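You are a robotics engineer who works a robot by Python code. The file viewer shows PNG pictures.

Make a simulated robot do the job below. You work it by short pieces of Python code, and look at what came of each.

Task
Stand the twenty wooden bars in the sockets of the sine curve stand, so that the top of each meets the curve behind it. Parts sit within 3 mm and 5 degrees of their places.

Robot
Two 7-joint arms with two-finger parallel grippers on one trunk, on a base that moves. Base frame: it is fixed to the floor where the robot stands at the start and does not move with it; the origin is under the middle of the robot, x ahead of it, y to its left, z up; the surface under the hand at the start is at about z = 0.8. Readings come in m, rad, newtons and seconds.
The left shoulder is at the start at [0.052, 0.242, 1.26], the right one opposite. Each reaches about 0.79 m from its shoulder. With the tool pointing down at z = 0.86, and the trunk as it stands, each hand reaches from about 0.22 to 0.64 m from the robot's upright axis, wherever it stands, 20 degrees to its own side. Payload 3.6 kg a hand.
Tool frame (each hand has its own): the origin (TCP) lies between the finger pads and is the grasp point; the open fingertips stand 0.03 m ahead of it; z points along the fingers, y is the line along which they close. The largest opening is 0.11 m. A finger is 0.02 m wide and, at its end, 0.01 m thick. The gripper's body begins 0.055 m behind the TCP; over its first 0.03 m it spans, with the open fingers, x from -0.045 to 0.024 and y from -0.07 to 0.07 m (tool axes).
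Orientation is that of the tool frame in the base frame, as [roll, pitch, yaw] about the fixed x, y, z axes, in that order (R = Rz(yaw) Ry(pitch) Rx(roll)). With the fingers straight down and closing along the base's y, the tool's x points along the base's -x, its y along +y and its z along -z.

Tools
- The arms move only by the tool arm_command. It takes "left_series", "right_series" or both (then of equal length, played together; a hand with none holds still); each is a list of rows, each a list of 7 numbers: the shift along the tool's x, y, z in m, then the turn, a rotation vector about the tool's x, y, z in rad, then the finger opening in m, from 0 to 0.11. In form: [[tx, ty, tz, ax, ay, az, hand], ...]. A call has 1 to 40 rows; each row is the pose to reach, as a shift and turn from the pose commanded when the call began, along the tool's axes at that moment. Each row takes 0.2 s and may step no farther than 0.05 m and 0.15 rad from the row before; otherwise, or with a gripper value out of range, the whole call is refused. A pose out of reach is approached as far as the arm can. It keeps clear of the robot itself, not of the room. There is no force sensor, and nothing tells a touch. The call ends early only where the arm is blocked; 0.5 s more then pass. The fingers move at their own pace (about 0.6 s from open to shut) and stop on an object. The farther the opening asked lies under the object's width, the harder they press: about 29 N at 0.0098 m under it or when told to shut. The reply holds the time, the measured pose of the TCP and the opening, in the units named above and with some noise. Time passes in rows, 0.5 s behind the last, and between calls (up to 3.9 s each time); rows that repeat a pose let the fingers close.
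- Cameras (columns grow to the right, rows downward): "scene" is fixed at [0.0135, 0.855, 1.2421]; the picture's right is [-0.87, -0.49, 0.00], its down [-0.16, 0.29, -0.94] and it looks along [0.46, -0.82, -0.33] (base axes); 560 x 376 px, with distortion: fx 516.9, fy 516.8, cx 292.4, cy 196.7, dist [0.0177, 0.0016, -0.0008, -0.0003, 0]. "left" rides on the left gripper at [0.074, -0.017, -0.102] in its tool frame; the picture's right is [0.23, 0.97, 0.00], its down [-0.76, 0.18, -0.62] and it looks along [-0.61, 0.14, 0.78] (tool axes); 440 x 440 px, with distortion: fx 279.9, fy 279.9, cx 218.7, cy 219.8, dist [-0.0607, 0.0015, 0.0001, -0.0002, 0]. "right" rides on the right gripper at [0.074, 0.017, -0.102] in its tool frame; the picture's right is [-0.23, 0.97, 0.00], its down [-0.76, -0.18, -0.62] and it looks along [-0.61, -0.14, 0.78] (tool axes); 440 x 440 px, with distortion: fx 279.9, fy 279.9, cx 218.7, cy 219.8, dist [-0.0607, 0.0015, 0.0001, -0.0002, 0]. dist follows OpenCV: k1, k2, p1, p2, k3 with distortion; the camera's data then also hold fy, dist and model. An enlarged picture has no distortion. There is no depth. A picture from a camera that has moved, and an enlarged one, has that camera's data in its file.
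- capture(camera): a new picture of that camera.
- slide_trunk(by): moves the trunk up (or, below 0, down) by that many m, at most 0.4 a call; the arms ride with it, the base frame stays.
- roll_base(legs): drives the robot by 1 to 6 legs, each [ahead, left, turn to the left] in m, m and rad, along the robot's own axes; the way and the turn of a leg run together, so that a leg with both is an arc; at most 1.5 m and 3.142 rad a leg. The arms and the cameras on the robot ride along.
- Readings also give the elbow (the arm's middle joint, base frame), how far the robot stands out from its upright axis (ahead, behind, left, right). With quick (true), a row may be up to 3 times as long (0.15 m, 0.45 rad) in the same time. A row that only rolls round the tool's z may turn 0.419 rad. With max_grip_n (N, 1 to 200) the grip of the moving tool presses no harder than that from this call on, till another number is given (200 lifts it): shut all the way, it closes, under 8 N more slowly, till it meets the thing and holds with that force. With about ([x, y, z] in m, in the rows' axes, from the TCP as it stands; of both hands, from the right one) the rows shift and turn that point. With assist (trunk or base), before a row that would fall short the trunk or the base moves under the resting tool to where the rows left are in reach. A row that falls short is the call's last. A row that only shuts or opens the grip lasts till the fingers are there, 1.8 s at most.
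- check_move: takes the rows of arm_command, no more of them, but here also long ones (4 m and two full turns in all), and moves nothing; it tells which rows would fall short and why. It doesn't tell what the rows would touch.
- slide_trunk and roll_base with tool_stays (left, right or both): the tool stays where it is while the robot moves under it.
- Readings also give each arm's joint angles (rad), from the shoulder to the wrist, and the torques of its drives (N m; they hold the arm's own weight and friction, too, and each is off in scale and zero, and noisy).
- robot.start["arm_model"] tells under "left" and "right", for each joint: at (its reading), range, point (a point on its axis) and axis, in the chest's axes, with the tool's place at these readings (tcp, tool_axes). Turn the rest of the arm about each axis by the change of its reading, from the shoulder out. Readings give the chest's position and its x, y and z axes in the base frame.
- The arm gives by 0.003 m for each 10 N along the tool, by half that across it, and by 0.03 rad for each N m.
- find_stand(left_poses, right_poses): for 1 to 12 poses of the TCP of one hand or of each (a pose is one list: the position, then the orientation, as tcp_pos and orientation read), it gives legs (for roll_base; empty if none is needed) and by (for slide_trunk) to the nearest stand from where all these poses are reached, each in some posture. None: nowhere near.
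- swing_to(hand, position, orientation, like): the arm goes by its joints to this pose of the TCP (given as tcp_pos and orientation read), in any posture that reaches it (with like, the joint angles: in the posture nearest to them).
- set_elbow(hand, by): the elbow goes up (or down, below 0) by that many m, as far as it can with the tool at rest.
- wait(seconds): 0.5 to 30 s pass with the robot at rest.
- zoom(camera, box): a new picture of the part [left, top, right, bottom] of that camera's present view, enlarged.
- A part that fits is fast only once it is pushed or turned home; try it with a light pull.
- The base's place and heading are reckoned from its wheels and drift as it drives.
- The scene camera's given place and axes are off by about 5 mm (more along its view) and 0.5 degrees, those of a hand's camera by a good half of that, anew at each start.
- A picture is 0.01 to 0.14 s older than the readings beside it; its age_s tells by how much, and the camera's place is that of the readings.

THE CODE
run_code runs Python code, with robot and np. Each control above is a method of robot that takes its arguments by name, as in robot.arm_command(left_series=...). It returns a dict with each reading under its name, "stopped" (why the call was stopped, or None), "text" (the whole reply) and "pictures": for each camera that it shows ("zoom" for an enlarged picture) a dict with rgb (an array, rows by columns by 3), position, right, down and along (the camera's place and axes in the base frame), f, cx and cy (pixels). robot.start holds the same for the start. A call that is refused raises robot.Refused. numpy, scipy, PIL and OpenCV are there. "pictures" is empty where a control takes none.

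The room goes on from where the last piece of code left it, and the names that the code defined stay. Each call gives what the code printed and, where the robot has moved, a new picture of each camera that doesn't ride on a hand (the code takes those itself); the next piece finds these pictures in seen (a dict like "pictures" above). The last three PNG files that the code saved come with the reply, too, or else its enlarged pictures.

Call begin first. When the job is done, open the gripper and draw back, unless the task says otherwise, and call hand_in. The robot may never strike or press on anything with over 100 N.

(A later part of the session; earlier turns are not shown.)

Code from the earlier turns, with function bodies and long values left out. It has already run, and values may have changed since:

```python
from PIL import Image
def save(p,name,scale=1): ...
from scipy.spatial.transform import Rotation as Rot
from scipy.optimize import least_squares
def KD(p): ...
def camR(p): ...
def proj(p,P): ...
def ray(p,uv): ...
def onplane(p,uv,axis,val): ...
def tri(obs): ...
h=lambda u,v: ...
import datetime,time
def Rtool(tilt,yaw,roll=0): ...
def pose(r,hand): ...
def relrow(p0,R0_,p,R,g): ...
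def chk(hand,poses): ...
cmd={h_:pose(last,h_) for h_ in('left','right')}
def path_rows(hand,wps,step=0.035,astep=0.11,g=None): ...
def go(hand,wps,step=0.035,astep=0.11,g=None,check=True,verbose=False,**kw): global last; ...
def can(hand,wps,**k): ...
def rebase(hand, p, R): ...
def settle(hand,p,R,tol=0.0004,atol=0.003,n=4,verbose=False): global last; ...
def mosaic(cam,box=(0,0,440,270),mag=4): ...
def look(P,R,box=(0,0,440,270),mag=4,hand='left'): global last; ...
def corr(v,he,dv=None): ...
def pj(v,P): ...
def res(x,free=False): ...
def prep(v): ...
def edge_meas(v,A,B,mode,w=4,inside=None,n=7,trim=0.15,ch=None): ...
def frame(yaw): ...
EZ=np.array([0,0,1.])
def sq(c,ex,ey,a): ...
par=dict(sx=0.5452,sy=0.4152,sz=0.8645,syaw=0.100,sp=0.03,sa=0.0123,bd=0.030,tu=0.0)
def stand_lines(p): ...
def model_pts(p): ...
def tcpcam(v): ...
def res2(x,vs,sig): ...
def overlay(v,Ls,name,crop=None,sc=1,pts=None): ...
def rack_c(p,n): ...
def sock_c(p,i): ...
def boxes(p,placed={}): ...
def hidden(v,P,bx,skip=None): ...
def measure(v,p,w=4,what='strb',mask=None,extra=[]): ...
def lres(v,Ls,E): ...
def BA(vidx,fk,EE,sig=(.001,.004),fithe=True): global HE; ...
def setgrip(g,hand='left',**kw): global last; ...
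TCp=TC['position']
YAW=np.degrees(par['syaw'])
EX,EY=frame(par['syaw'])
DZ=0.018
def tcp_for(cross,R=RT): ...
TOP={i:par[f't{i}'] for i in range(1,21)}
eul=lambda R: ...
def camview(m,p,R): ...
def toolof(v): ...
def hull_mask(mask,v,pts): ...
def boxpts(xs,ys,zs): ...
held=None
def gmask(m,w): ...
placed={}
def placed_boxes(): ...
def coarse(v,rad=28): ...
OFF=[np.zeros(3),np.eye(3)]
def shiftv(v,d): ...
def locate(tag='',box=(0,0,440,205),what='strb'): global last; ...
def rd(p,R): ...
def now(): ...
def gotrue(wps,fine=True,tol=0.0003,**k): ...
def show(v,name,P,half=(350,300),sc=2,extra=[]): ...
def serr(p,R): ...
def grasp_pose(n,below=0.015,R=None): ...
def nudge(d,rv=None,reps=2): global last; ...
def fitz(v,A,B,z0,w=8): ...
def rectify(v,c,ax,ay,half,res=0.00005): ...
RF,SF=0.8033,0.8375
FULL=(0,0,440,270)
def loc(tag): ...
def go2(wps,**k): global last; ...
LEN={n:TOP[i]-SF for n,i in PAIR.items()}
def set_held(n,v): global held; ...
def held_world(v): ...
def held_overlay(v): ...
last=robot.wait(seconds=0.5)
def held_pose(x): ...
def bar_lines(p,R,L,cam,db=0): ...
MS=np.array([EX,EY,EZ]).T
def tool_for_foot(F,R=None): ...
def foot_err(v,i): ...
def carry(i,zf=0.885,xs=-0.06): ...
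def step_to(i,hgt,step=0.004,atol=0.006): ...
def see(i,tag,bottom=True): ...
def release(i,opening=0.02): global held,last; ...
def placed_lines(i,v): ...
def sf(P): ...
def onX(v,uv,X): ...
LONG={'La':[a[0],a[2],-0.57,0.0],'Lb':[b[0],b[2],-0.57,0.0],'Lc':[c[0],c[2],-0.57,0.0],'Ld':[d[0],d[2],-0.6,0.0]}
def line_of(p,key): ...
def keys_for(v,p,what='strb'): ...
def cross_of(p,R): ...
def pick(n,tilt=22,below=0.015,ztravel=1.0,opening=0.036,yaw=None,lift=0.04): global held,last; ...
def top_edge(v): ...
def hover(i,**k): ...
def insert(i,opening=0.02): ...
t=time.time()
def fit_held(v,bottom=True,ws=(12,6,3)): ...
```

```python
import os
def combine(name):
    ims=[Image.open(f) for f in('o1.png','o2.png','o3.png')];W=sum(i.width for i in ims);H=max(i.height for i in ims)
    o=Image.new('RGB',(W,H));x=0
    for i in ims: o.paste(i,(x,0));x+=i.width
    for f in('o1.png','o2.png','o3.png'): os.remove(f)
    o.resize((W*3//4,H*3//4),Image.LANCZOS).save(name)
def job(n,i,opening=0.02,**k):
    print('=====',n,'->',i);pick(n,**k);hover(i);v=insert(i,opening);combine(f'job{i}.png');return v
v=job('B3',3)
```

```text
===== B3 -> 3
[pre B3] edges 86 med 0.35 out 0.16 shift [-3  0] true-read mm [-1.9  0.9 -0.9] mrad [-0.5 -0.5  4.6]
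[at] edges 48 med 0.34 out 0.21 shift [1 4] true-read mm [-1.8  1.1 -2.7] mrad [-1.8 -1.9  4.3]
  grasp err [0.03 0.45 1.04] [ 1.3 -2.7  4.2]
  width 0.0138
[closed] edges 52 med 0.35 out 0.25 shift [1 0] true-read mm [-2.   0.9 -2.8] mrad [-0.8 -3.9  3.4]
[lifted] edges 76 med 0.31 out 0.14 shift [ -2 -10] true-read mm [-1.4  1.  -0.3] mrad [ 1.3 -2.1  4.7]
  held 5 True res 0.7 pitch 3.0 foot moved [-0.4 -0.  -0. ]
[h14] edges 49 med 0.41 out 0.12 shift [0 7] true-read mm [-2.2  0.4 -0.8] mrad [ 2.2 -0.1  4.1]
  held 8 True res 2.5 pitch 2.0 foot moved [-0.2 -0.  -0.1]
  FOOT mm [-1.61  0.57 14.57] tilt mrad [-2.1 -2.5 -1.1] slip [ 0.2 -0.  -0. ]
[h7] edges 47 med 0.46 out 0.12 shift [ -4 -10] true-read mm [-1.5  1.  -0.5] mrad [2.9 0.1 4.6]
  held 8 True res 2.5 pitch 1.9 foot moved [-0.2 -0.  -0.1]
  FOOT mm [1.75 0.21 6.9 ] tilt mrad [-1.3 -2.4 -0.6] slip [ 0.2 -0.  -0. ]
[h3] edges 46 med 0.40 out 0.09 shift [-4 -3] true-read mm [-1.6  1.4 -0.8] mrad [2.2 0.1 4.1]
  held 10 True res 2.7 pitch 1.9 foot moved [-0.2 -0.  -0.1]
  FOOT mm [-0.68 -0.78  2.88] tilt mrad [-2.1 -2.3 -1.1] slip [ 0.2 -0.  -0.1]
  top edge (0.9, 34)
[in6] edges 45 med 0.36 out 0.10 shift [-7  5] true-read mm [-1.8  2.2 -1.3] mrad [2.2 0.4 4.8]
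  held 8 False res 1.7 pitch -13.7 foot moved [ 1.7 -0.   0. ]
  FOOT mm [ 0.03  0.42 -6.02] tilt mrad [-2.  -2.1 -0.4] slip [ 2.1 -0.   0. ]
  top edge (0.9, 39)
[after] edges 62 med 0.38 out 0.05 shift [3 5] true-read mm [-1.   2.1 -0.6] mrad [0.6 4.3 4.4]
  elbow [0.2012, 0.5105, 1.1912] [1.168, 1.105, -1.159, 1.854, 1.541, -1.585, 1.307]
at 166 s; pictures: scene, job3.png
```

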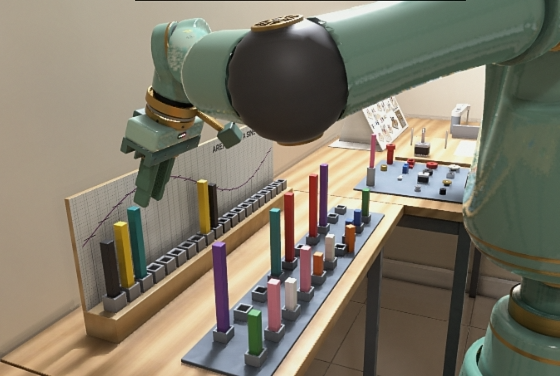

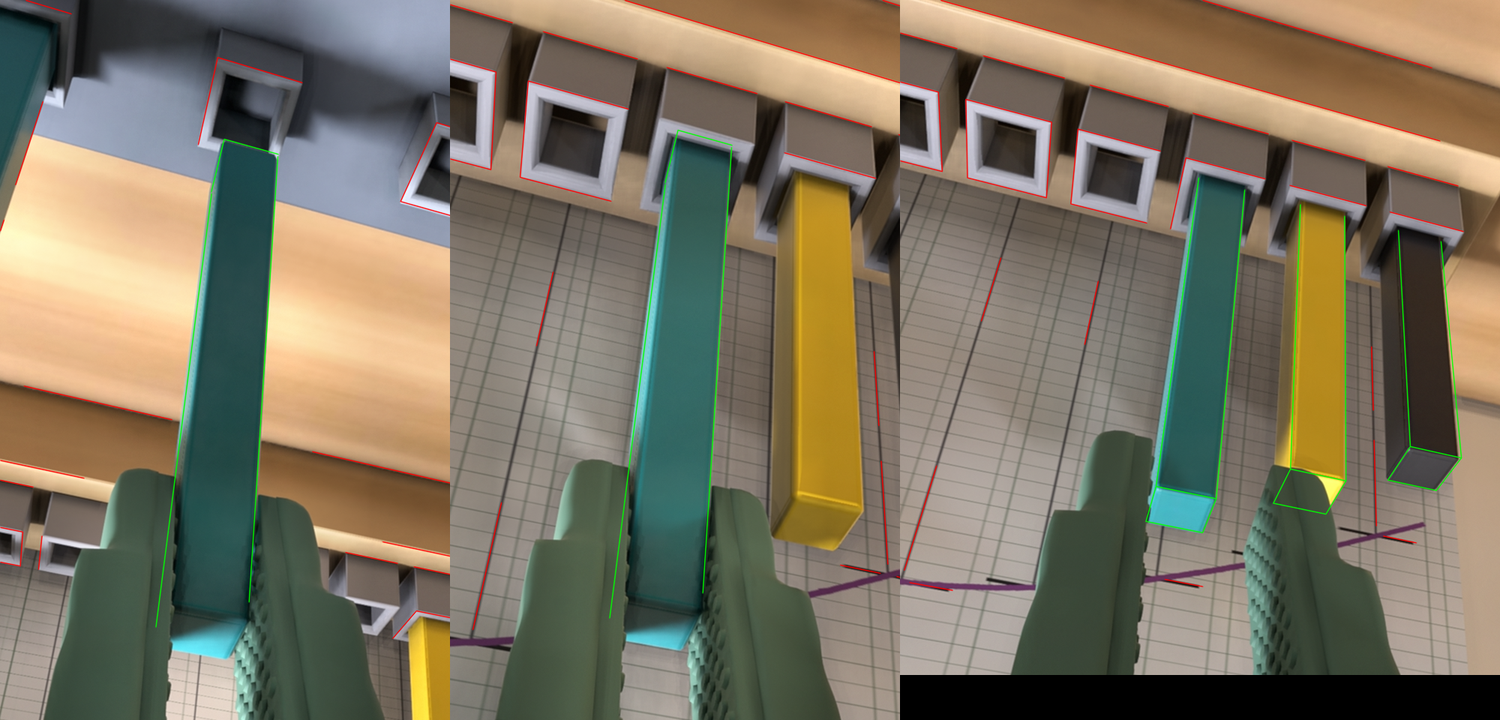

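```python
def step_to(i,hgt,step=0.004,atol=0.007,gain=0.65):
    p,R=cmd['left'];Rw=MS@held['R'].T
    if np.linalg.norm(Rot.from_matrix(Rw@R.T).as_rotvec())<atol: Rw=R
    e=p+R@(held['p']-held['R'][:,2]*held['L'])-sock_c(par,i);e[2]=0
    go2([tool_for_foot(sock_c(par,i)+EZ*hgt+(1-gain)*e,Rw)+(step,)])
v=job('B4',8)
v=job('B5',4)
```

```text
===== B4 -> 8
[pre B4] edges 111 med 0.32 out 0.11 shift [7 6] true-read mm [-2.3  0.1 -2.7] mrad [ 1.  -3.2  5.7]
[at] edges 63 med 0.40 out 0.22 shift [ 0 -8] true-read mm [-0.7  0.5 -1.7] mrad [ 0.2 -3.6  3. ]
  grasp err [0.46 0.34 0.17] [-0.8 -4.6  5.3]
  width 0.0135
[closed] edges 65 med 0.41 out 0.22 shift [0 0] true-read mm [-0.8  0.5 -1.7] mrad [ 0.1 -3.4  3. ]
[lifted] edges 95 med 0.28 out 0.12 shift [0 2] true-read mm [-0.7  0.3 -1.7] mrad [-0.9 -0.4  3.2]
  held 10 True res 1.6 pitch 5.3 foot moved [-0.6 -0.  -0. ]
[h14] edges 74 med 0.34 out 0.09 shift [-7 -4] true-read mm [-0.7  2.2 -1.6] mrad [-2.2  3.6  2.9]
  held 7 True res 2.1 pitch 5.6 foot moved [-0.6 -0.  -0. ]
  FOOT mm [ 0.18  1.42 13.27] tilt mrad [ 1.5  4.5 -6.2] slip [-0. -0. -0.]
[h7] edges 70 med 0.32 out 0.09 shift [ 0 -6] true-read mm [-0.7  1.6  0.1] mrad [-1.3  4.4  4.9]
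  held 8 True res 2.1 pitch 5.6 foot moved [-0.7 -0.  -0. ]
  FOOT mm [-0.09  1.3   7.49] tilt mrad [1.5 5.2 3.4] slip [-0. -0. -0.]
[h3] edges 73 med 0.29 out 0.08 shift [-5  9] true-read mm [-0.7  2.3 -1.9] mrad [-1.   4.8  4.5]
  held 7 True res 2.0 pitch 5.4 foot moved [-0.6 -0.  -0. ]
  FOOT mm [-0.22  0.63  2.56] tilt mrad [1.9 5.5 3. ] slip [-0.  0.  0.]
  top edge (-3.8, 41)
[in6] edges 70 med 0.33 out 0.07 shift [-4 -4] true-read mm [-1.1  2.6 -1.3] mrad [-1.   4.5  4.3]
  held 7 False res 1.9 pitch -12.9 foot moved [ 1.6 -0.   0. ]
  FOOT mm [-0.31  0.19 -5.89] tilt mrad [1.8 5.3 2.8] slip [2.2 0.  0. ]
  top edge (-3.7, 61)
[after] edges 102 med 0.27 out 0.02 shift [2 2] true-read mm [-0.7  1.4 -1.7] mrad [-0.4  1.3  4.9]
  elbow [0.2891, 0.4284, 1.1682] [1.274, 0.728, -1.278, 1.838, 1.511, -1.829, 1.733]
===== B5 -> 4
[pre B5] edges 124 med 0.29 out 0.17 shift [ 6 -8] true-read mm [ 0.2  0.8 -0.1] mrad [-0.8 -1.1  4.7]
[at] edges 90 med 0.37 out 0.17 shift [-8  9] true-read mm [-0.8  1.3 -2.2] mrad [ 1.5 -2.2  4.5]
  grasp err [-0.35 -0.84 -0.09] [ 6.4 -0.4 -4.8]
[at] edges 92 med 0.35 out 0.16 shift [ 8 -4] true-read mm [ 0.1  0.6 -1.1] mrad [-1.9 -1.4  3.5]
  grasp err [-0.43  0.06  0.46] [ 5.9 -1.3 -4.7]
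  width 0.0136
[closed] edges 99 med 0.29 out 0.15 shift [-2  6] true-read mm [-0.8  0.5 -2.5] mrad [-0.9 -2.3  4.4]
[lifted] edges 124 med 0.19 out 0.10 shift [-2  0] true-read mm [-0.7  0.7 -2.2] mrad [-1.2  0.2  4.4]
  held 12 True res 1.9 pitch 1.4 foot moved [-0.1 -0.  -0. ]
[h14] edges 49 med 0.41 out 0.14 shift [-7 17] true-read mm [-2.6  1.3 -1.7] mrad [-0.4  4.3  5.6]
  held 12 True res 2.5 pitch 1.9 foot moved [-0.2 -0.  -0.1]
  FOOT mm [-0.13  0.82 13.37] tilt mrad [-1.5  2.   3.6] slip [-0. -0. -0.]
[h7] edges 50 med 0.37 out 0.16 shift [0 4] true-read mm [-2.1  0.7 -2. ] mrad [-1.3  5.   5. ]
  held 11 True res 2.5 pitch 2.0 foot moved [-0.2 -0.  -0.1]
  FOOT mm [-0.43  0.94  7.2 ] tilt mrad [-1.5  2.8  3.3] slip [-0. -0. -0.]
[h3] edges 49 med 0.41 out 0.14 shift [-8 -2] true-read mm [-1.8  1.3 -1.7] mrad [-0.2  3.4  4.1]
  held 11 False res 2.4 pitch -12.3 foot moved [ 1.7 -0.   0. ]
  FOOT mm [-0.13 -0.16  3.29] tilt mrad [-1.4  2.   4. ] slip [1.8 0.  0.1]
  top edge (-1.3, 29)
[in6] edges 45 med 0.39 out 0.14 shift [-3 -1] true-read mm [-1.2  1.4 -0.8] mrad [-0.8  4.4  4.2]
  held 10 False res 2.0 pitch -15.0 foot moved [ 2. -0.  0.]
  FOOT mm [ 0.37  0.43 -5.5 ] tilt mrad [-1.9  3.1  4.1] slip [2.2 0.  0.1]
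  top edge (-1.1, 33)
[after] edges 61 med 0.34 out 0.06 shift [ 0 -1] true-read mm [ 0.5  0.9 -1.7] mrad [-1.6  4.4  3.3]
  elbow [0.2186, 0.4903, 1.1837] [1.189, 1.03, -1.15, 1.866, 1.555, -1.682, 1.412]
at 209 s; pictures: scene, job8.png, job4.png
```

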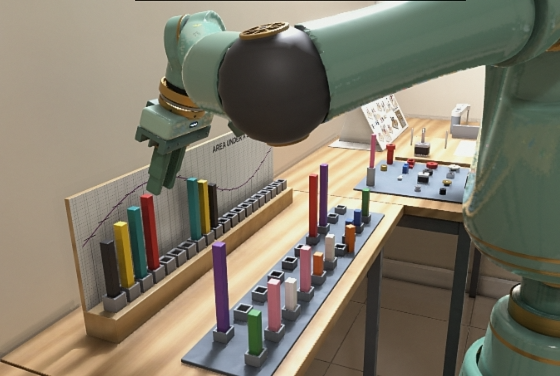

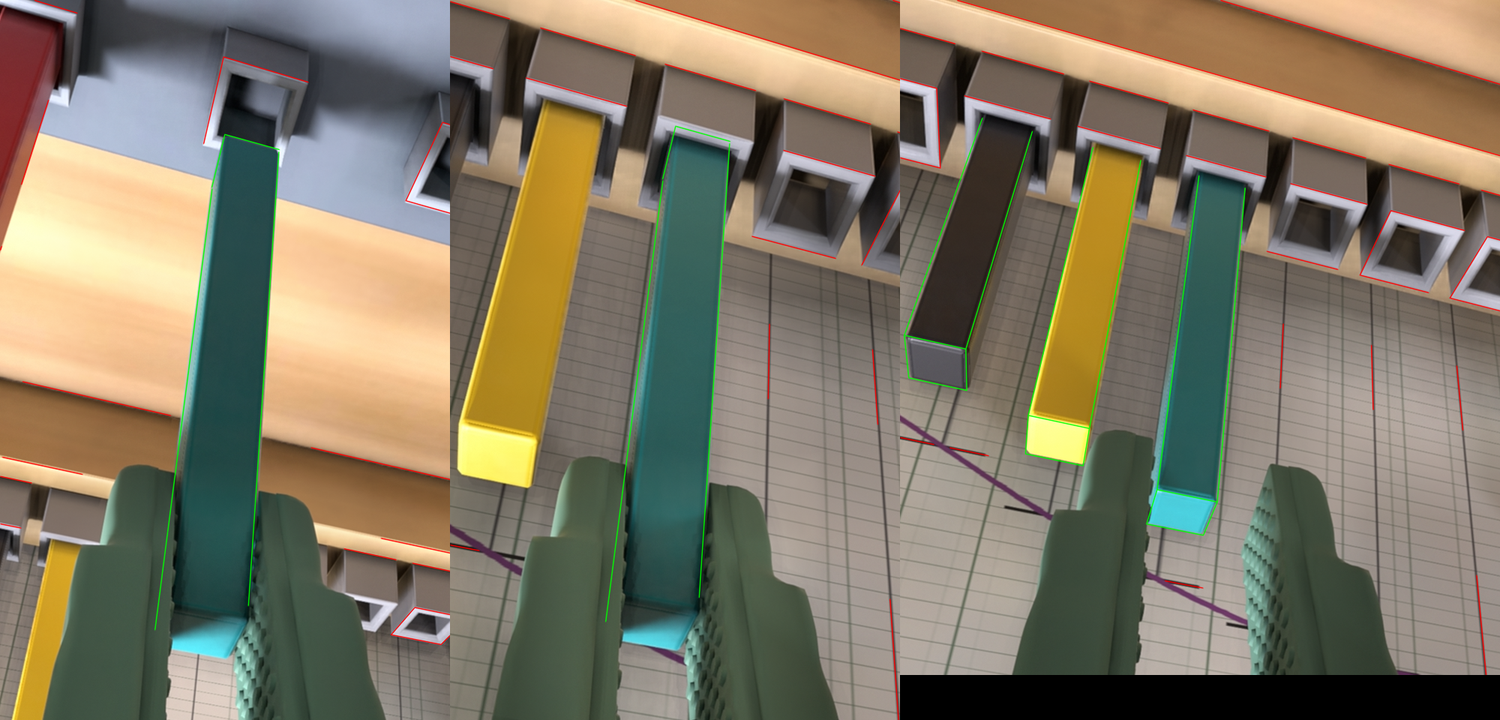

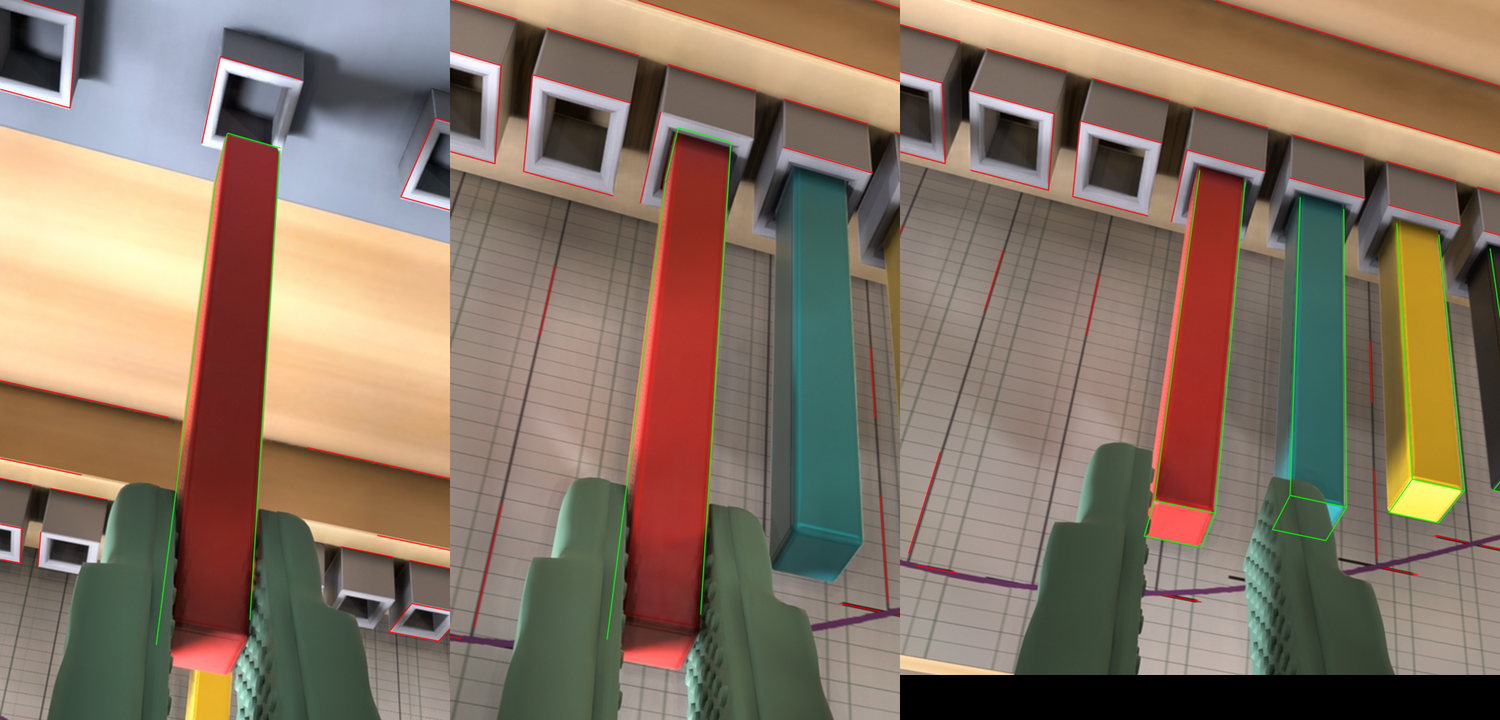

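```python
def hover(i,**k):
    carry(i,**k);v,e,r=see(i,'h14')
    if 'b0' in held['E'] and np.linalg.norm(held['slip'])>0.0015: raise RuntimeError('slipped')
    step_to(i,0.007);v,e,r=see(i,'h7')
    for hg in(0.003,0.0022,0.002):
        step_to(i,hg);v,e,r=see(i,'h3')
        if max(abs(e[0]),abs(e[1]))<0.0009: break
    else: raise RuntimeError('not centred')
    if 'b0' in held['E'] and np.linalg.norm(held['slip'])>0.002: raise RuntimeError('slipped')
    print('  top edge',top_edge(v));return v
v=job('B7',7)
v=job('B8',6,below=0.013)
```

```text
===== B7 -> 7
[pre B7] edges 132 med 0.26 out 0.09 shift [ 5 -4] true-read mm [ 0.7  0.1 -1.8] mrad [-0.5 -1.8  2.8]
[at] edges 86 med 0.49 out 0.21 shift [-9 -2] true-read mm [-0.2  1.6 -1.7] mrad [ 0.5 -3.2  2.1]
  grasp err [-1.33  0.35 -1.28] [1.6 1.8 1.2]
  width 0.0134
[closed] edges 94 med 0.42 out 0.20 shift [1 1] true-read mm [-0.1  1.5 -1.8] mrad [ 0.2 -2.7  3.5]
[lifted] edges 122 med 0.25 out 0.08 shift [ 3 -1] true-read mm [ 0.8  1.  -2.1] mrad [-0.5 -3.2  4.8]
  held 11 True res 2.4 pitch 0.0 foot moved [ 0.  -0.  -0.1]
[h14] edges 66 med 0.30 out 0.05 shift [-9  7] true-read mm [-0.8  2.4 -1.4] mrad [-4.4  4.1  2. ]
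  held 7 True res 2.9 pitch 0.2 foot moved [-0.1  0.   0. ]
  FOOT mm [-1.52 -0.14 13.23] tilt mrad [-0.8  3.4 -0.1] slip [-0.1  0.   0.1]
[h7] edges 64 med 0.32 out 0.04 shift [-8  5] true-read mm [-1.1  2.6 -1.3] mrad [-1.2  4.3  2.7]
  held 6 True res 2.6 pitch 0.4 foot moved [-0. -0. -0.]
  FOOT mm [-0.36  1.01  7.26] tilt mrad [-0.5  4.1  0.3] slip [-0.1  0.   0. ]
[h3] edges 64 med 0.35 out 0.03 shift [  1 -10] true-read mm [ 0.8  2.2 -1.7] mrad [-3.5  5.2  1.5]
  held 8 True res 3.3 pitch 0.5 foot moved [-0. -0. -0.]
  FOOT mm [ 0.03 -0.29  3.46] tilt mrad [-0.7  3.3  0. ] slip [-0.1  0.   0. ]
  top edge (-1.5, 28)
[in6] edges 59 med 0.28 out 0.04 shift [-10   6] true-read mm [ 0.2  2.9 -1.4] mrad [-1.7  6.8  2.5]
  held 6 False res 2.6 pitch 13.4 foot moved [-1.8  0.   0. ]
  FOOT mm [-0.37  0.52 -6.7 ] tilt mrad [-1.6  1.7 -0.2] slip [-1.8  0.   0.1]
  top edge (-1.5, 48)
[after] edges 88 med 0.29 out 0.02 shift [ 3 10] true-read mm [-1.2  2.1 -1.7] mrad [-3.8  3.1  1.5]
  elbow [0.2705, 0.4464, 1.1661] [1.23, 0.801, -1.185, 1.861, 1.555, -1.859, 1.663]
===== B8 -> 6
[pre B8] edges 111 med 0.27 out 0.06 shift [ 6 -8] true-read mm [ 1.1  0.8 -1.4] mrad [-1.8 -2.9  5. ]
[at] edges 84 med 0.32 out 0.17 shift [-6  0] true-read mm [ 0.8  1.8 -2. ] mrad [-1.8 -3.6  4.4]
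  grasp err [ 0.29 -0.3  -0.18] [-0.7 -3.4  0.6]
  width 0.0135
[closed] edges 86 med 0.33 out 0.15 shift [ 0 -2] true-read mm [ 0.8  1.7 -2. ] mrad [-0.3 -4.1  2.3]
[lifted] edges 110 med 0.31 out 0.06 shift [ 5 -1] true-read mm [ 1.7  1.  -1.9] mrad [-1.3 -3.1  1.9]
  held 12 True res 1.8 pitch -0.4 foot moved [ 0.1 -0.  -0. ]
[h14] edges 47 med 0.32 out 0.02 shift [10 21] true-read mm [ 1.3 -1.9 -2.7] mrad [-2.5  2.8  1.8]
  held 9 True res 4.1 pitch -0.2 foot moved [0. 0. 0.]
  FOOT mm [-2.13 -3.82 13.69] tilt mrad [-0.8  6.8 -0.1] slip [-0.1  0.   0.1]
[h7] edges 52 med 0.32 out 0.04 shift [-24   5] true-read mm [ 0.2  1.3 -2.5] mrad [-2.6  5.2  3.5]
  held 7 True res 2.3 pitch -0.3 foot moved [ 0. -0. -0.]
  FOOT mm [-0.33  3.57  7.8 ] tilt mrad [-0.7  7.2 -0.4] slip [-0.  0.  0.]
[h3] edges 39 med 0.32 out 0.04 shift [-24  -5] true-read mm [-0.2  7.1 -1.9] mrad [-2.5  4.9  1.5]
  held 7 True res 3.7 pitch -0.5 foot moved [0. 0. 0.]
  FOOT mm [-0.61  6.81  2.75] tilt mrad [3.1 0.8 0.2] slip [-0.1  0.   0.1]
[h3] edges 43 med 0.38 out 0.03 shift [5 1] true-read mm [ 1.2  6.6 -2.1] mrad [-3.3  6.4  0.8]
  held 7 True res 2.3 pitch -0.2 foot moved [ 0. -0. -0.]
  FOOT mm [0.24 1.33 2.04] tilt mrad [ 2.5  2.4 -0.6] slip [-0.1  0.   0. ]
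[h3] edges 43 med 0.40 out 0.03 shift [-4 14] true-read mm [-0.3  6.5 -2.3] mrad [-3.5  6.3  0.9]
  held 8 True res 4.7 pitch -0.2 foot moved [0. 0. 0.]
  FOOT mm [-0.23  0.73  2.55] tilt mrad [ 2.3  2.3 -0.5] slip [-0.1  0.   0.1]
  top edge (1.5, 33)
[in6] edges 42 med 0.43 out 0.02 shift [5 3] true-read mm [ 0.5  5.5 -2.2] mrad [-2.2  7.1  1.7]
  held 10 False res 3.8 pitch -34.0 foot moved [ 4.7 -0.   0.1]
  FOOT mm [ 1.14  0.35 -0.79] tilt mrad [ 2.7 -1.  -1. ] slip [4.6 0.  0.1]
  top edge (1.7, 42)
Traceback (most recent call last):
  File "code36", line 13, in <module>
    v=job('B8',6,below=0.013)
  File "code34", line 10, in job
    print('=====',n,'->',i);pick(n,**k);hover(i);v=insert(i,opening);combine(f'job{i}.png');return v
                                                   ~~~~~~^^^^^^^^^^^
  File "code31", line 43, in insert
    if e[2]>-0.0035 or max(abs(e[0]),abs(e[1]))>0.002: raise RuntimeError('did not enter')
                                                       ^^^^^^^^^^^^^^^^^^^^^^^^^^^^^^^^^^^
RuntimeError: did not enter
at 250 s; pictures: scene, job7.png, o1.png, o2.png
```

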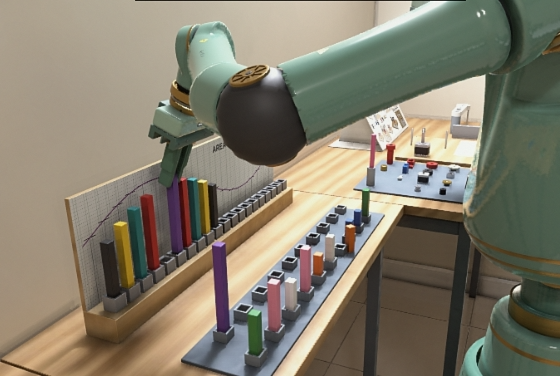

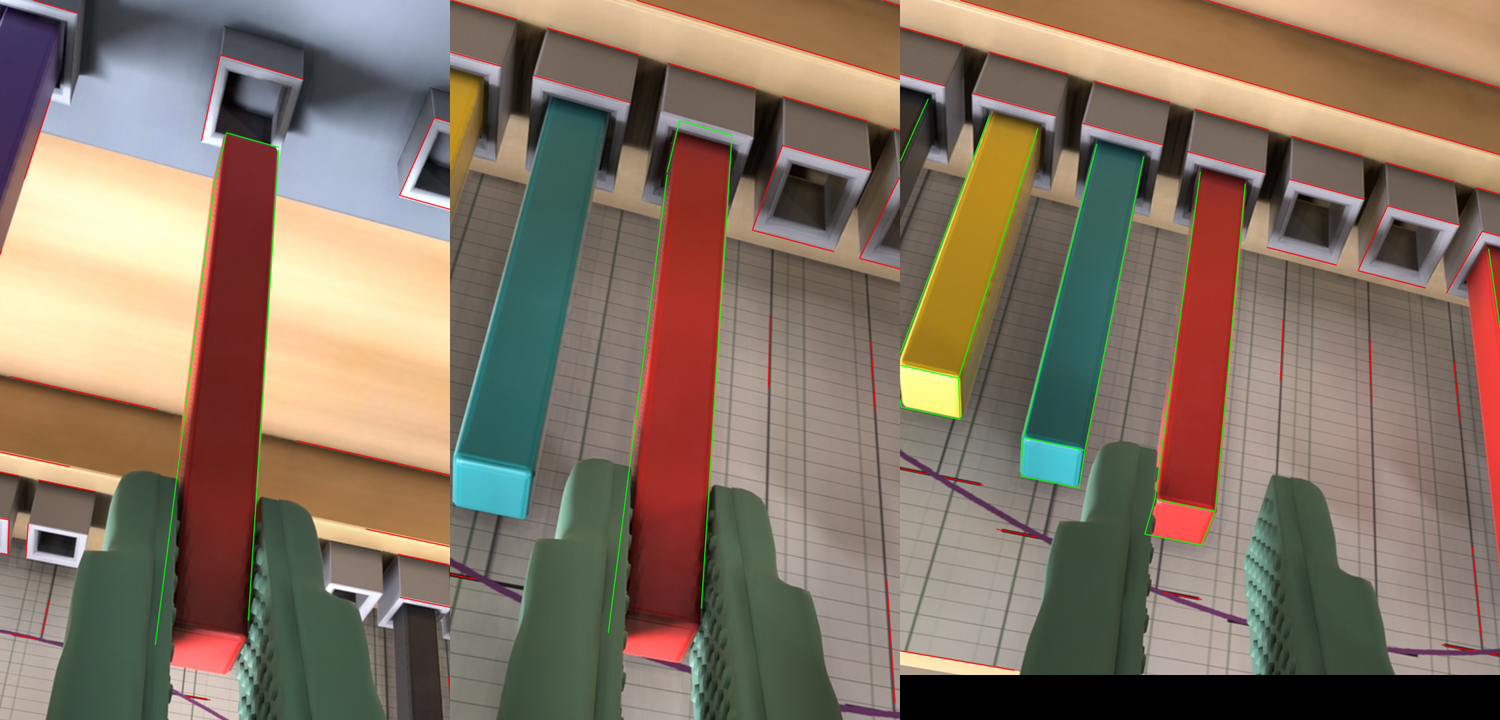

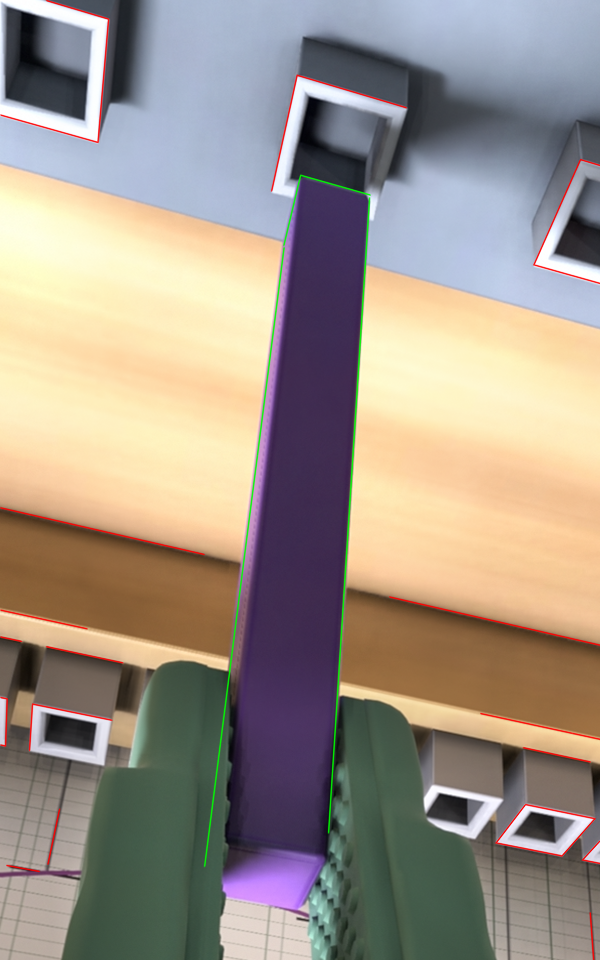

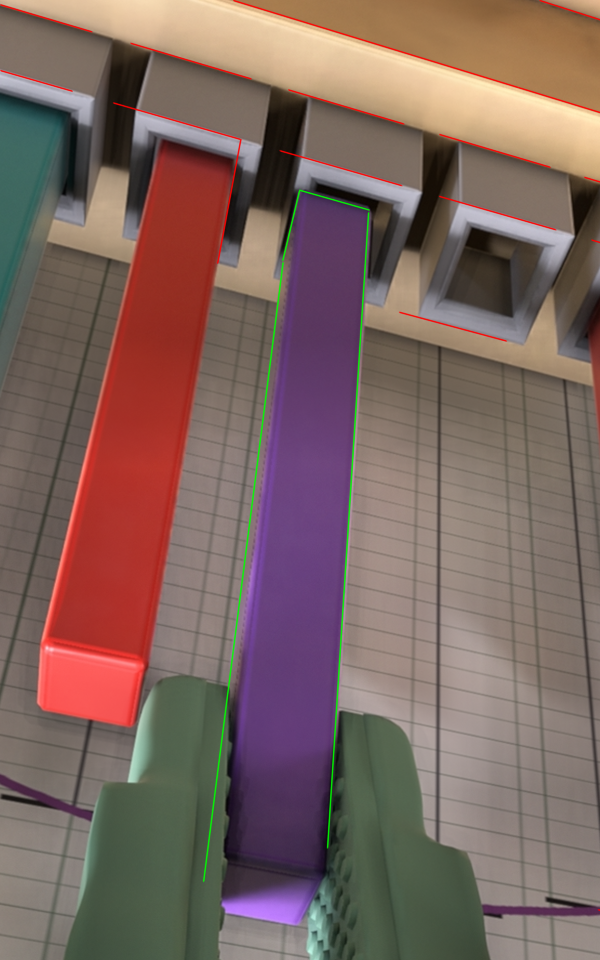

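```python
p,R=cmd['left'];go2([(p+EZ*0.016,R,0.004)]) if False else nudge(EZ*0.008);nudge(EZ*0.008)
_line2=line_of
def line_of(p,key):
    k0,j=key.split('_')
    if k0[0]=='s' and j in'56':   # upright edges of a socket's front wall
        c=sock_c(p,int(k0[1:]));s_=-1 if j=='5' else 1;A=c-EX*p['sa']+EY*s_*p['sa'];B=A.copy();B[2]=SF;m=c-EX*p['sa']-EZ*0.01
        return A-EZ*0.004,B,'any',m
    if k0[0]=='P':
        c=sock_c(p,int(k0[1:]));A=sq(c,EX,EY,0.0067)[int(j)][0];return A+EZ*0.002,A+EZ*min(0.03,TOP[int(k0[1:])]-c[2]-0.002),'any',c
    return _line2(p,key)
_keys2=keys_for
def keys_for(v,p,what='strb'):
    ks=_keys2(v,p,what)
    if 's' in what:
        for i in range(1,21):
            d=(v['position']-sock_c(p,i))@EY
            if d<p['sa']: ks.append(f's{i}_6')
            if d>-p['sa']: ks.append(f's{i}_5')
        for i in placed:
            d=v['position']-sock_c(p,i);vis=[d@nn>0.007 for nn in(-EX,EY,EX,-EY)];ks+=[f'P{i}_{j}' for j in range(4) if vis[j]!=vis[j-1]]
    return ks
def yedge(k):
    k0,j=k.split('_')
    return (k0[0] in'sr' and j in'1356') or k0[0]=='P' or (k0[0]=='t' and j in'vw') or (k0[0] in'BF' and (int(j)>=4 or j in'13'))
def locate(tag='',box=FULL,what='strb',m=None):
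    global last
    if m is None: m=mosaic('left',box);prep(m);m['mask']=gmask(m,last['left_gripper_width'])
    pr,Rr=pose(last,'left');v0=camview(m,pr+OFF[0],OFF[1]@Rr)
    sh=coarse(v0);d0=np.zeros(6);d0[3]=sh[1]/m['f']/1.25;d0[4]=-sh[0]/m['f']/1.1
    def refine(d,ws):
        for w in ws:
            E=measure(shiftv(v0,d),par,w,what,extra=placed_boxes());Ls={k:line_of(par,k) for k in E}
            s=least_squares(lambda x:np.r_[lres(shiftv(v0,x),Ls,E),x/np.array([.004]*3+[.015]*3)*0.5],d,loss='cauchy',f_scale=w/5,x_scale=[.001]*3+[.004]*3);d=s.x
        r_=abs(s.fun[:-6]).reshape(-1,2).max(1);return d,E,r_,sum(yedge(k) and q<1.5 for k,q in zip(E,r_))
    d,E,r_,ny=refine(d0,(8,5,3))
    cands=[(ny,0,d)]
    for dy in(-6,-4,-2,2,4,6):
        dd,_,_,n_=refine(d+np.r_[EY*dy*1e-3,0,0,0],(5,3));cands.append((n_,dy,dd))
    best=max(cands,key=lambda c:c[0]);rival=max([c[0] for c in cands if abs((c[2]-best[2])[:3]@EY)>0.0015],default=0)
    d,E,r_,ny=refine(best[2],(4,3))
    v=shiftv(v0,d);p,R=toolof(v);OFF[0]=p-pr;OFF[1]=R@Rr.T
    v['E']=E;v['ok']=len(E)>=20 and np.median(r_)<0.8 and ny>=8 and ny>1.5*rival and abs(OFF[0]@EY-0.0012)<0.0032
    print(f"[{tag}] edges {len(E)} y {ny}/{rival} med {np.median(r_):.2f} off mm {np.round(OFF[0]*1e3,1)} mrad {np.round(Rot.from_matrix(OFF[1]).as_rotvec()*1e3,1)}")
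    v['tool']=(p,R);return v
OFF[0]=np.array([-0.0005,0.002,-0.0015])
t=time.time();v=loc('re');print(time.time()-t);fit_held(v);print(foot_err(v,6),top_edge(v))
overlay(v,[line_of(par,k) for k in v['E']]+held_overlay(v),'o.png')
```

```text
[re] edges 69 y 19/6 med 0.32 off mm [-0.8  1.8 -0.7] mrad [-1.   5.1  3. ]
23.09984064102173
  held 8 True res 2.2 pitch 1.8 foot moved [-0.2 -0.  -0. ]
(array([-0.0005, -0.0041,  0.01  ]), array([0.0047, 0.0011, 0.0007])) (2.4, 33)
at 252 s; pictures: scene, o.png
```

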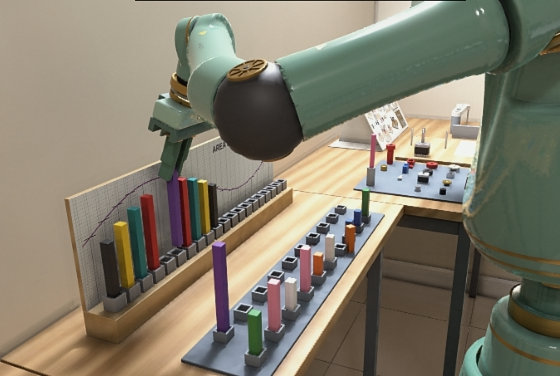

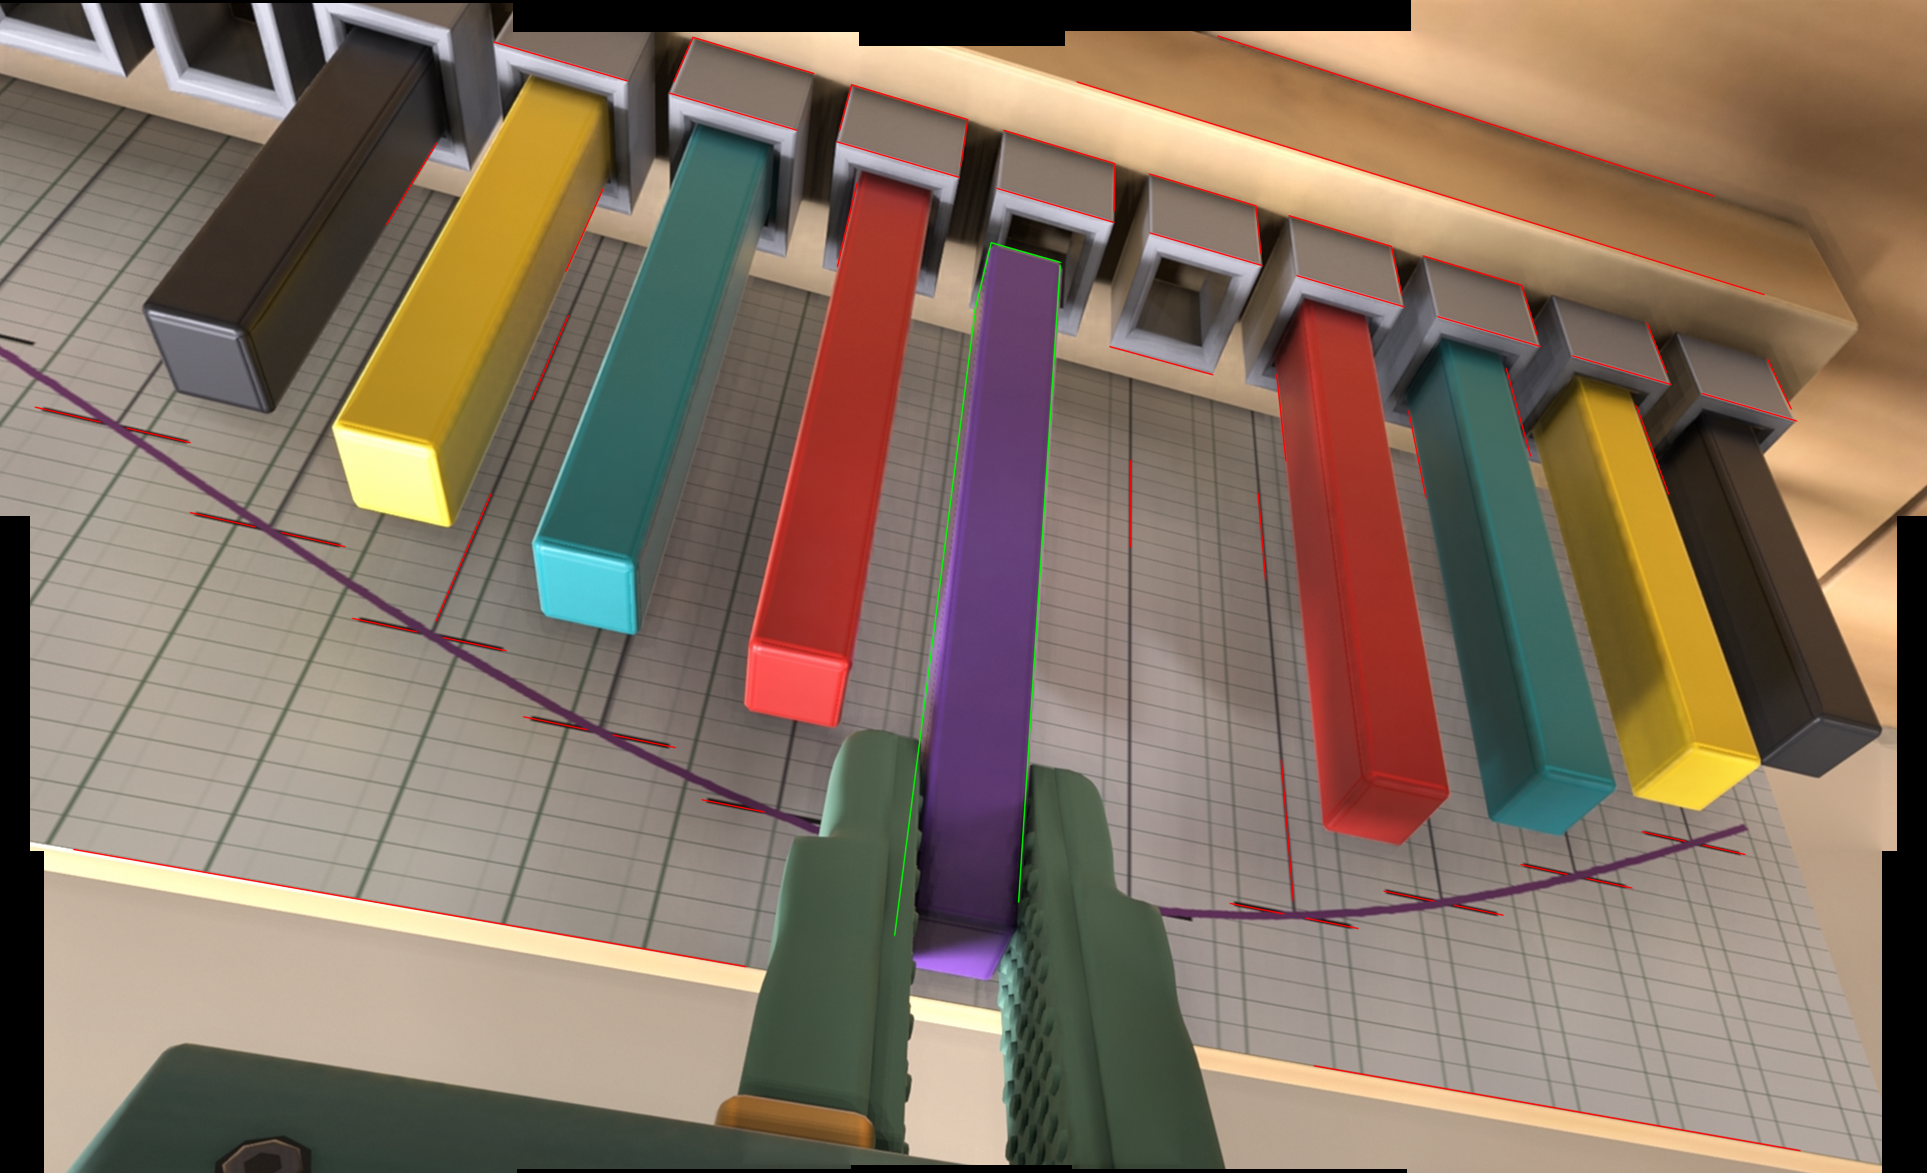

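```python
def centre(i):
    step_to(i,0.007);v,e,r=see(i,'h7')
    for hg in(0.003,0.0022,0.002):
        step_to(i,hg);v,e,r=see(i,'h3')
        if max(abs(e[0]),abs(e[1]))<0.0009: break
    else: raise RuntimeError('not centred')
    if 'b0' in held['E'] and np.linalg.norm(held['slip'])>0.002: raise RuntimeError('slipped')
    print('  top edge',top_edge(v));return v
def hover(i,**k):
    carry(i,**k);v,e,r=see(i,'h14')
    if 'b0' in held['E'] and np.linalg.norm(held['slip'])>0.0015: raise RuntimeError('slipped')
    return centre(i)
def insert(i,opening=0.02):
    step_to(i,-0.004,0.002,atol=0.015);v,e,r=see(i,'in4',False);print('  top edge',top_edge(v))
    show(v,'o2.png',sock_c(par,i)+EZ*(held['L']-0.006)/2,(300,480),1,held_overlay(v))
    if e[2]>-0.0025 or max(abs(e[0]),abs(e[1]))>0.0018:
        nudge(EZ*0.012);raise RuntimeError('did not enter; lifted 12 mm')
    p,R=cmd['left'];go2([(p+EZ*(-0.021-e[2])-0.5*(EX*e[0]+EY*e[1]),R,0.003)])
    release(i,opening);v=loc('after')
    show(v,'o3.png',sock_c(par,i)+EZ*(TOP[i]-par['sz'])/2,(400,450),1,[l for j in placed for l in placed_lines(j,v)])
    print('  elbow',last['left_elbow'],last['left_joint angles']);return v
v=centre(6);v=insert(6);combine('job6.png')
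```

```text
[h7] edges 69 y 19/6 med 0.32 off mm [ 0.1  3.  -1.7] mrad [-2.5  4.6  3.6]
  held 8 True res 2.1 pitch 1.7 foot moved [-0.2 -0.  -0. ]
  FOOT mm [-0.87 -1.25  7.64] tilt mrad [3.2 0.8 1.3] slip [0. 0. 0.]
[h3] edges 68 y 20/6 med 0.31 off mm [-0.8  0.9 -1.1] mrad [-1.2  5.2  3.9]
  held 9 True res 1.9 pitch 1.9 foot moved [-0.2 -0.  -0. ]
  FOOT mm [ 0.3  -0.18  2.9 ] tilt mrad [ 4.5  1.2 -0.5] slip [ 0. -0. -0.]
  top edge (2.6, 32)
[in4] edges 68 y 21/5 med 0.30 off mm [-1.1  2.6 -2. ] mrad [-0.1  1.6  3.2]
  held 7 False res 3.5 pitch 7.7 foot moved [-1.  0.  0.]
  FOOT mm [ 0.52 -0.52 -4.68] tilt mrad [6.2 0.5 0.3] slip [-0.8  0.   0. ]
  top edge (2.6, 32)
[after] edges 90 y 27/7 med 0.26 off mm [-1.5  2.4 -1.3] mrad [-1.3  3.8  3.5]
  elbow [0.2525, 0.4598, 1.1571] [1.141, 0.853, -1.051, 1.887, 1.557, -1.895, 1.599]
at 260 s; pictures: scene, job6.png
```

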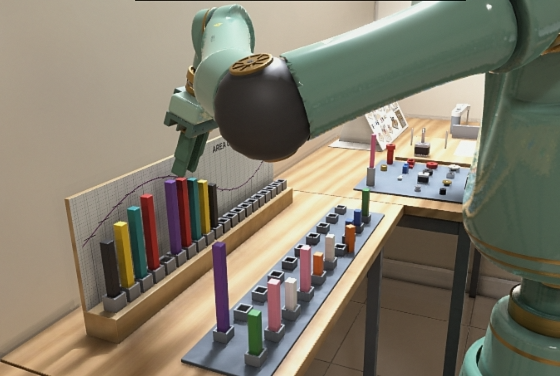

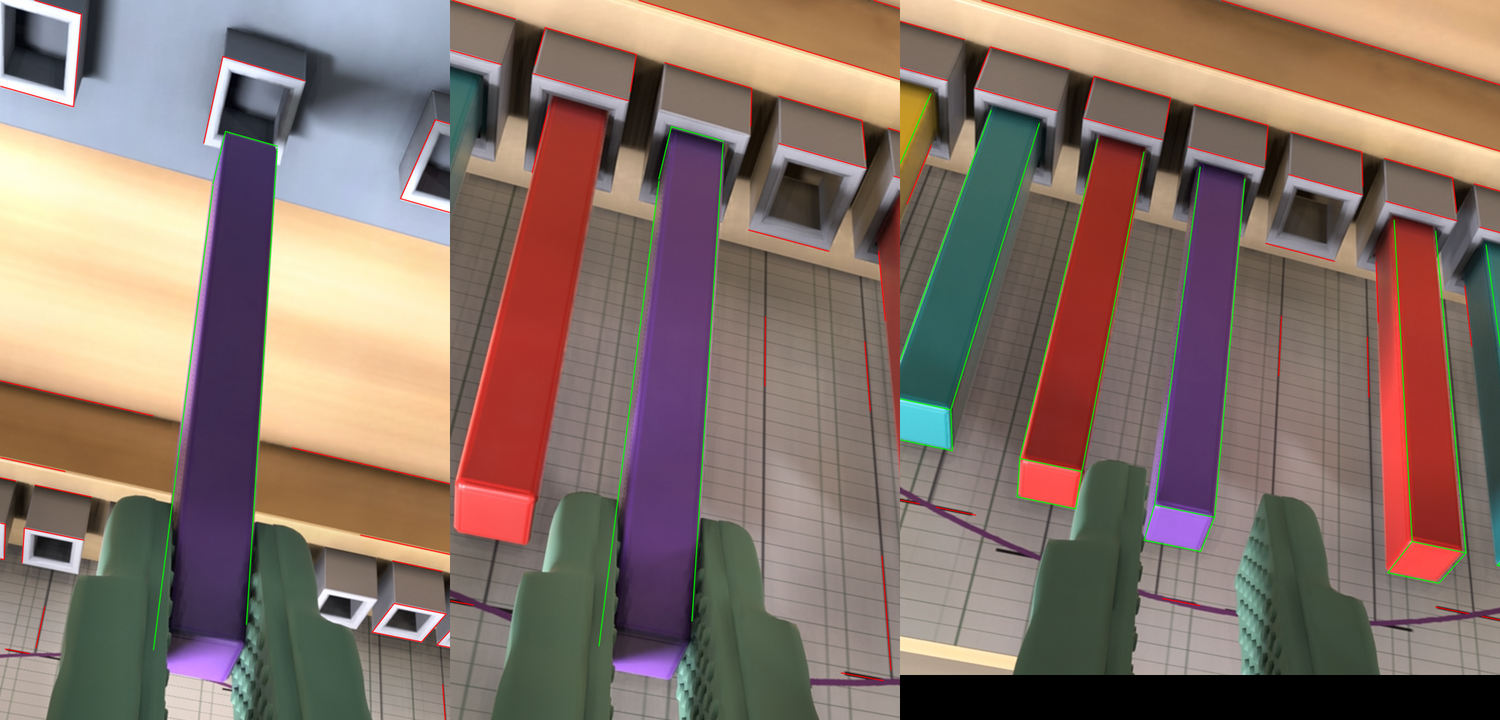

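```python
v=job('B1',5,opening=0.019,below=0.012)
```

```text
===== B1 -> 5
[pre B1] edges 67 y 27/14 med 0.53 off mm [-2.5  1.2 -0.9] mrad [ 1.5 -0.1  5.3]
[at] edges 55 y 22/5 med 0.35 off mm [-2.9  0.6 -0.6] mrad [ 0.7 -1.6  4.1]
  grasp err [ 0.36  1.95 -0.47] [-1.8 -1.7 -1.4]
[at] edges 55 y 25/6 med 0.34 off mm [-2.8  0.9 -2.3] mrad [-2.4 -2.8  1.9]
  grasp err [-0.22 -0.71 -0.81] [-4.2 -4.5 -1.2]
[at] edges 57 y 25/6 med 0.36 off mm [-1.8  0.3 -2.5] mrad [-1.8 -4.4  3.5]
  grasp err [-0.01 -0.79 -0.22] [-3.8 -4.2 -1.5]
  width 0.0137
[closed] edges 56 y 22/7 med 0.35 off mm [-2.1  1.3 -1.3] mrad [-0.2 -4.8  4.2]
[lifted] edges 53 y 20/7 med 0.44 off mm [-2.6  0.9 -0.2] mrad [-0.6 -2.7  4. ]
  held 12 True res 1.2 pitch 4.6 foot moved [-0.6 -0.  -0. ]
[h14] edges 59 y 15/5 med 0.48 off mm [-0.2  1.1 -2. ] mrad [1.6 4.1 6.1]
  held 12 True res 1.6 pitch 4.6 foot moved [-0.6 -0.  -0. ]
  FOOT mm [ 0.66  0.66 14.05] tilt mrad [ 1.6  7.2 -0.5] slip [ 0. -0. -0.]
[h7] edges 59 y 14/5 med 0.39 off mm [-0.7  0.5 -1.5] mrad [-1.1  4.9  5.4]
  held 11 True res 1.6 pitch 4.6 foot moved [-0.6 -0.  -0. ]
  FOOT mm [0.21 1.35 6.86] tilt mrad [-3.9 -4.8  7.5] slip [ 0. -0. -0.]
[h3] edges 63 y 14/5 med 0.37 off mm [-0.4  2.1 -1.3] mrad [-2.3  1.3  6.4]
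  held 13 True res 1.6 pitch 4.8 foot moved [-0.6 -0.  -0. ]
  FOOT mm [0.31 0.57 3.  ] tilt mrad [ 3.9 -0.2 -1.5] slip [-0. -0. -0.]
  top edge (-6.9, 31)
[in4] edges 59 y 15/5 med 0.32 off mm [-2.3  3.8 -0.8] mrad [-1.4  2.6  2.7]
  held 9 False res 2.1 pitch -2.0 foot moved [ 0.3 -0.   0. ]
  FOOT mm [-0.47 -0.23 -4.08] tilt mrad [ 4.  -0.9 -1.6] slip [0.9 0.  0. ]
  top edge (-6.9, 31)
[after] edges 83 y 24/5 med 0.31 off mm [-1.5  2.  -1.9] mrad [-1.4  1.5  2.7]
  elbow [0.2362, 0.4737, 1.1612] [1.093, 0.922, -0.991, 1.895, 1.552, -1.866, 1.517]
at 283 s; pictures: scene, job5.png
```

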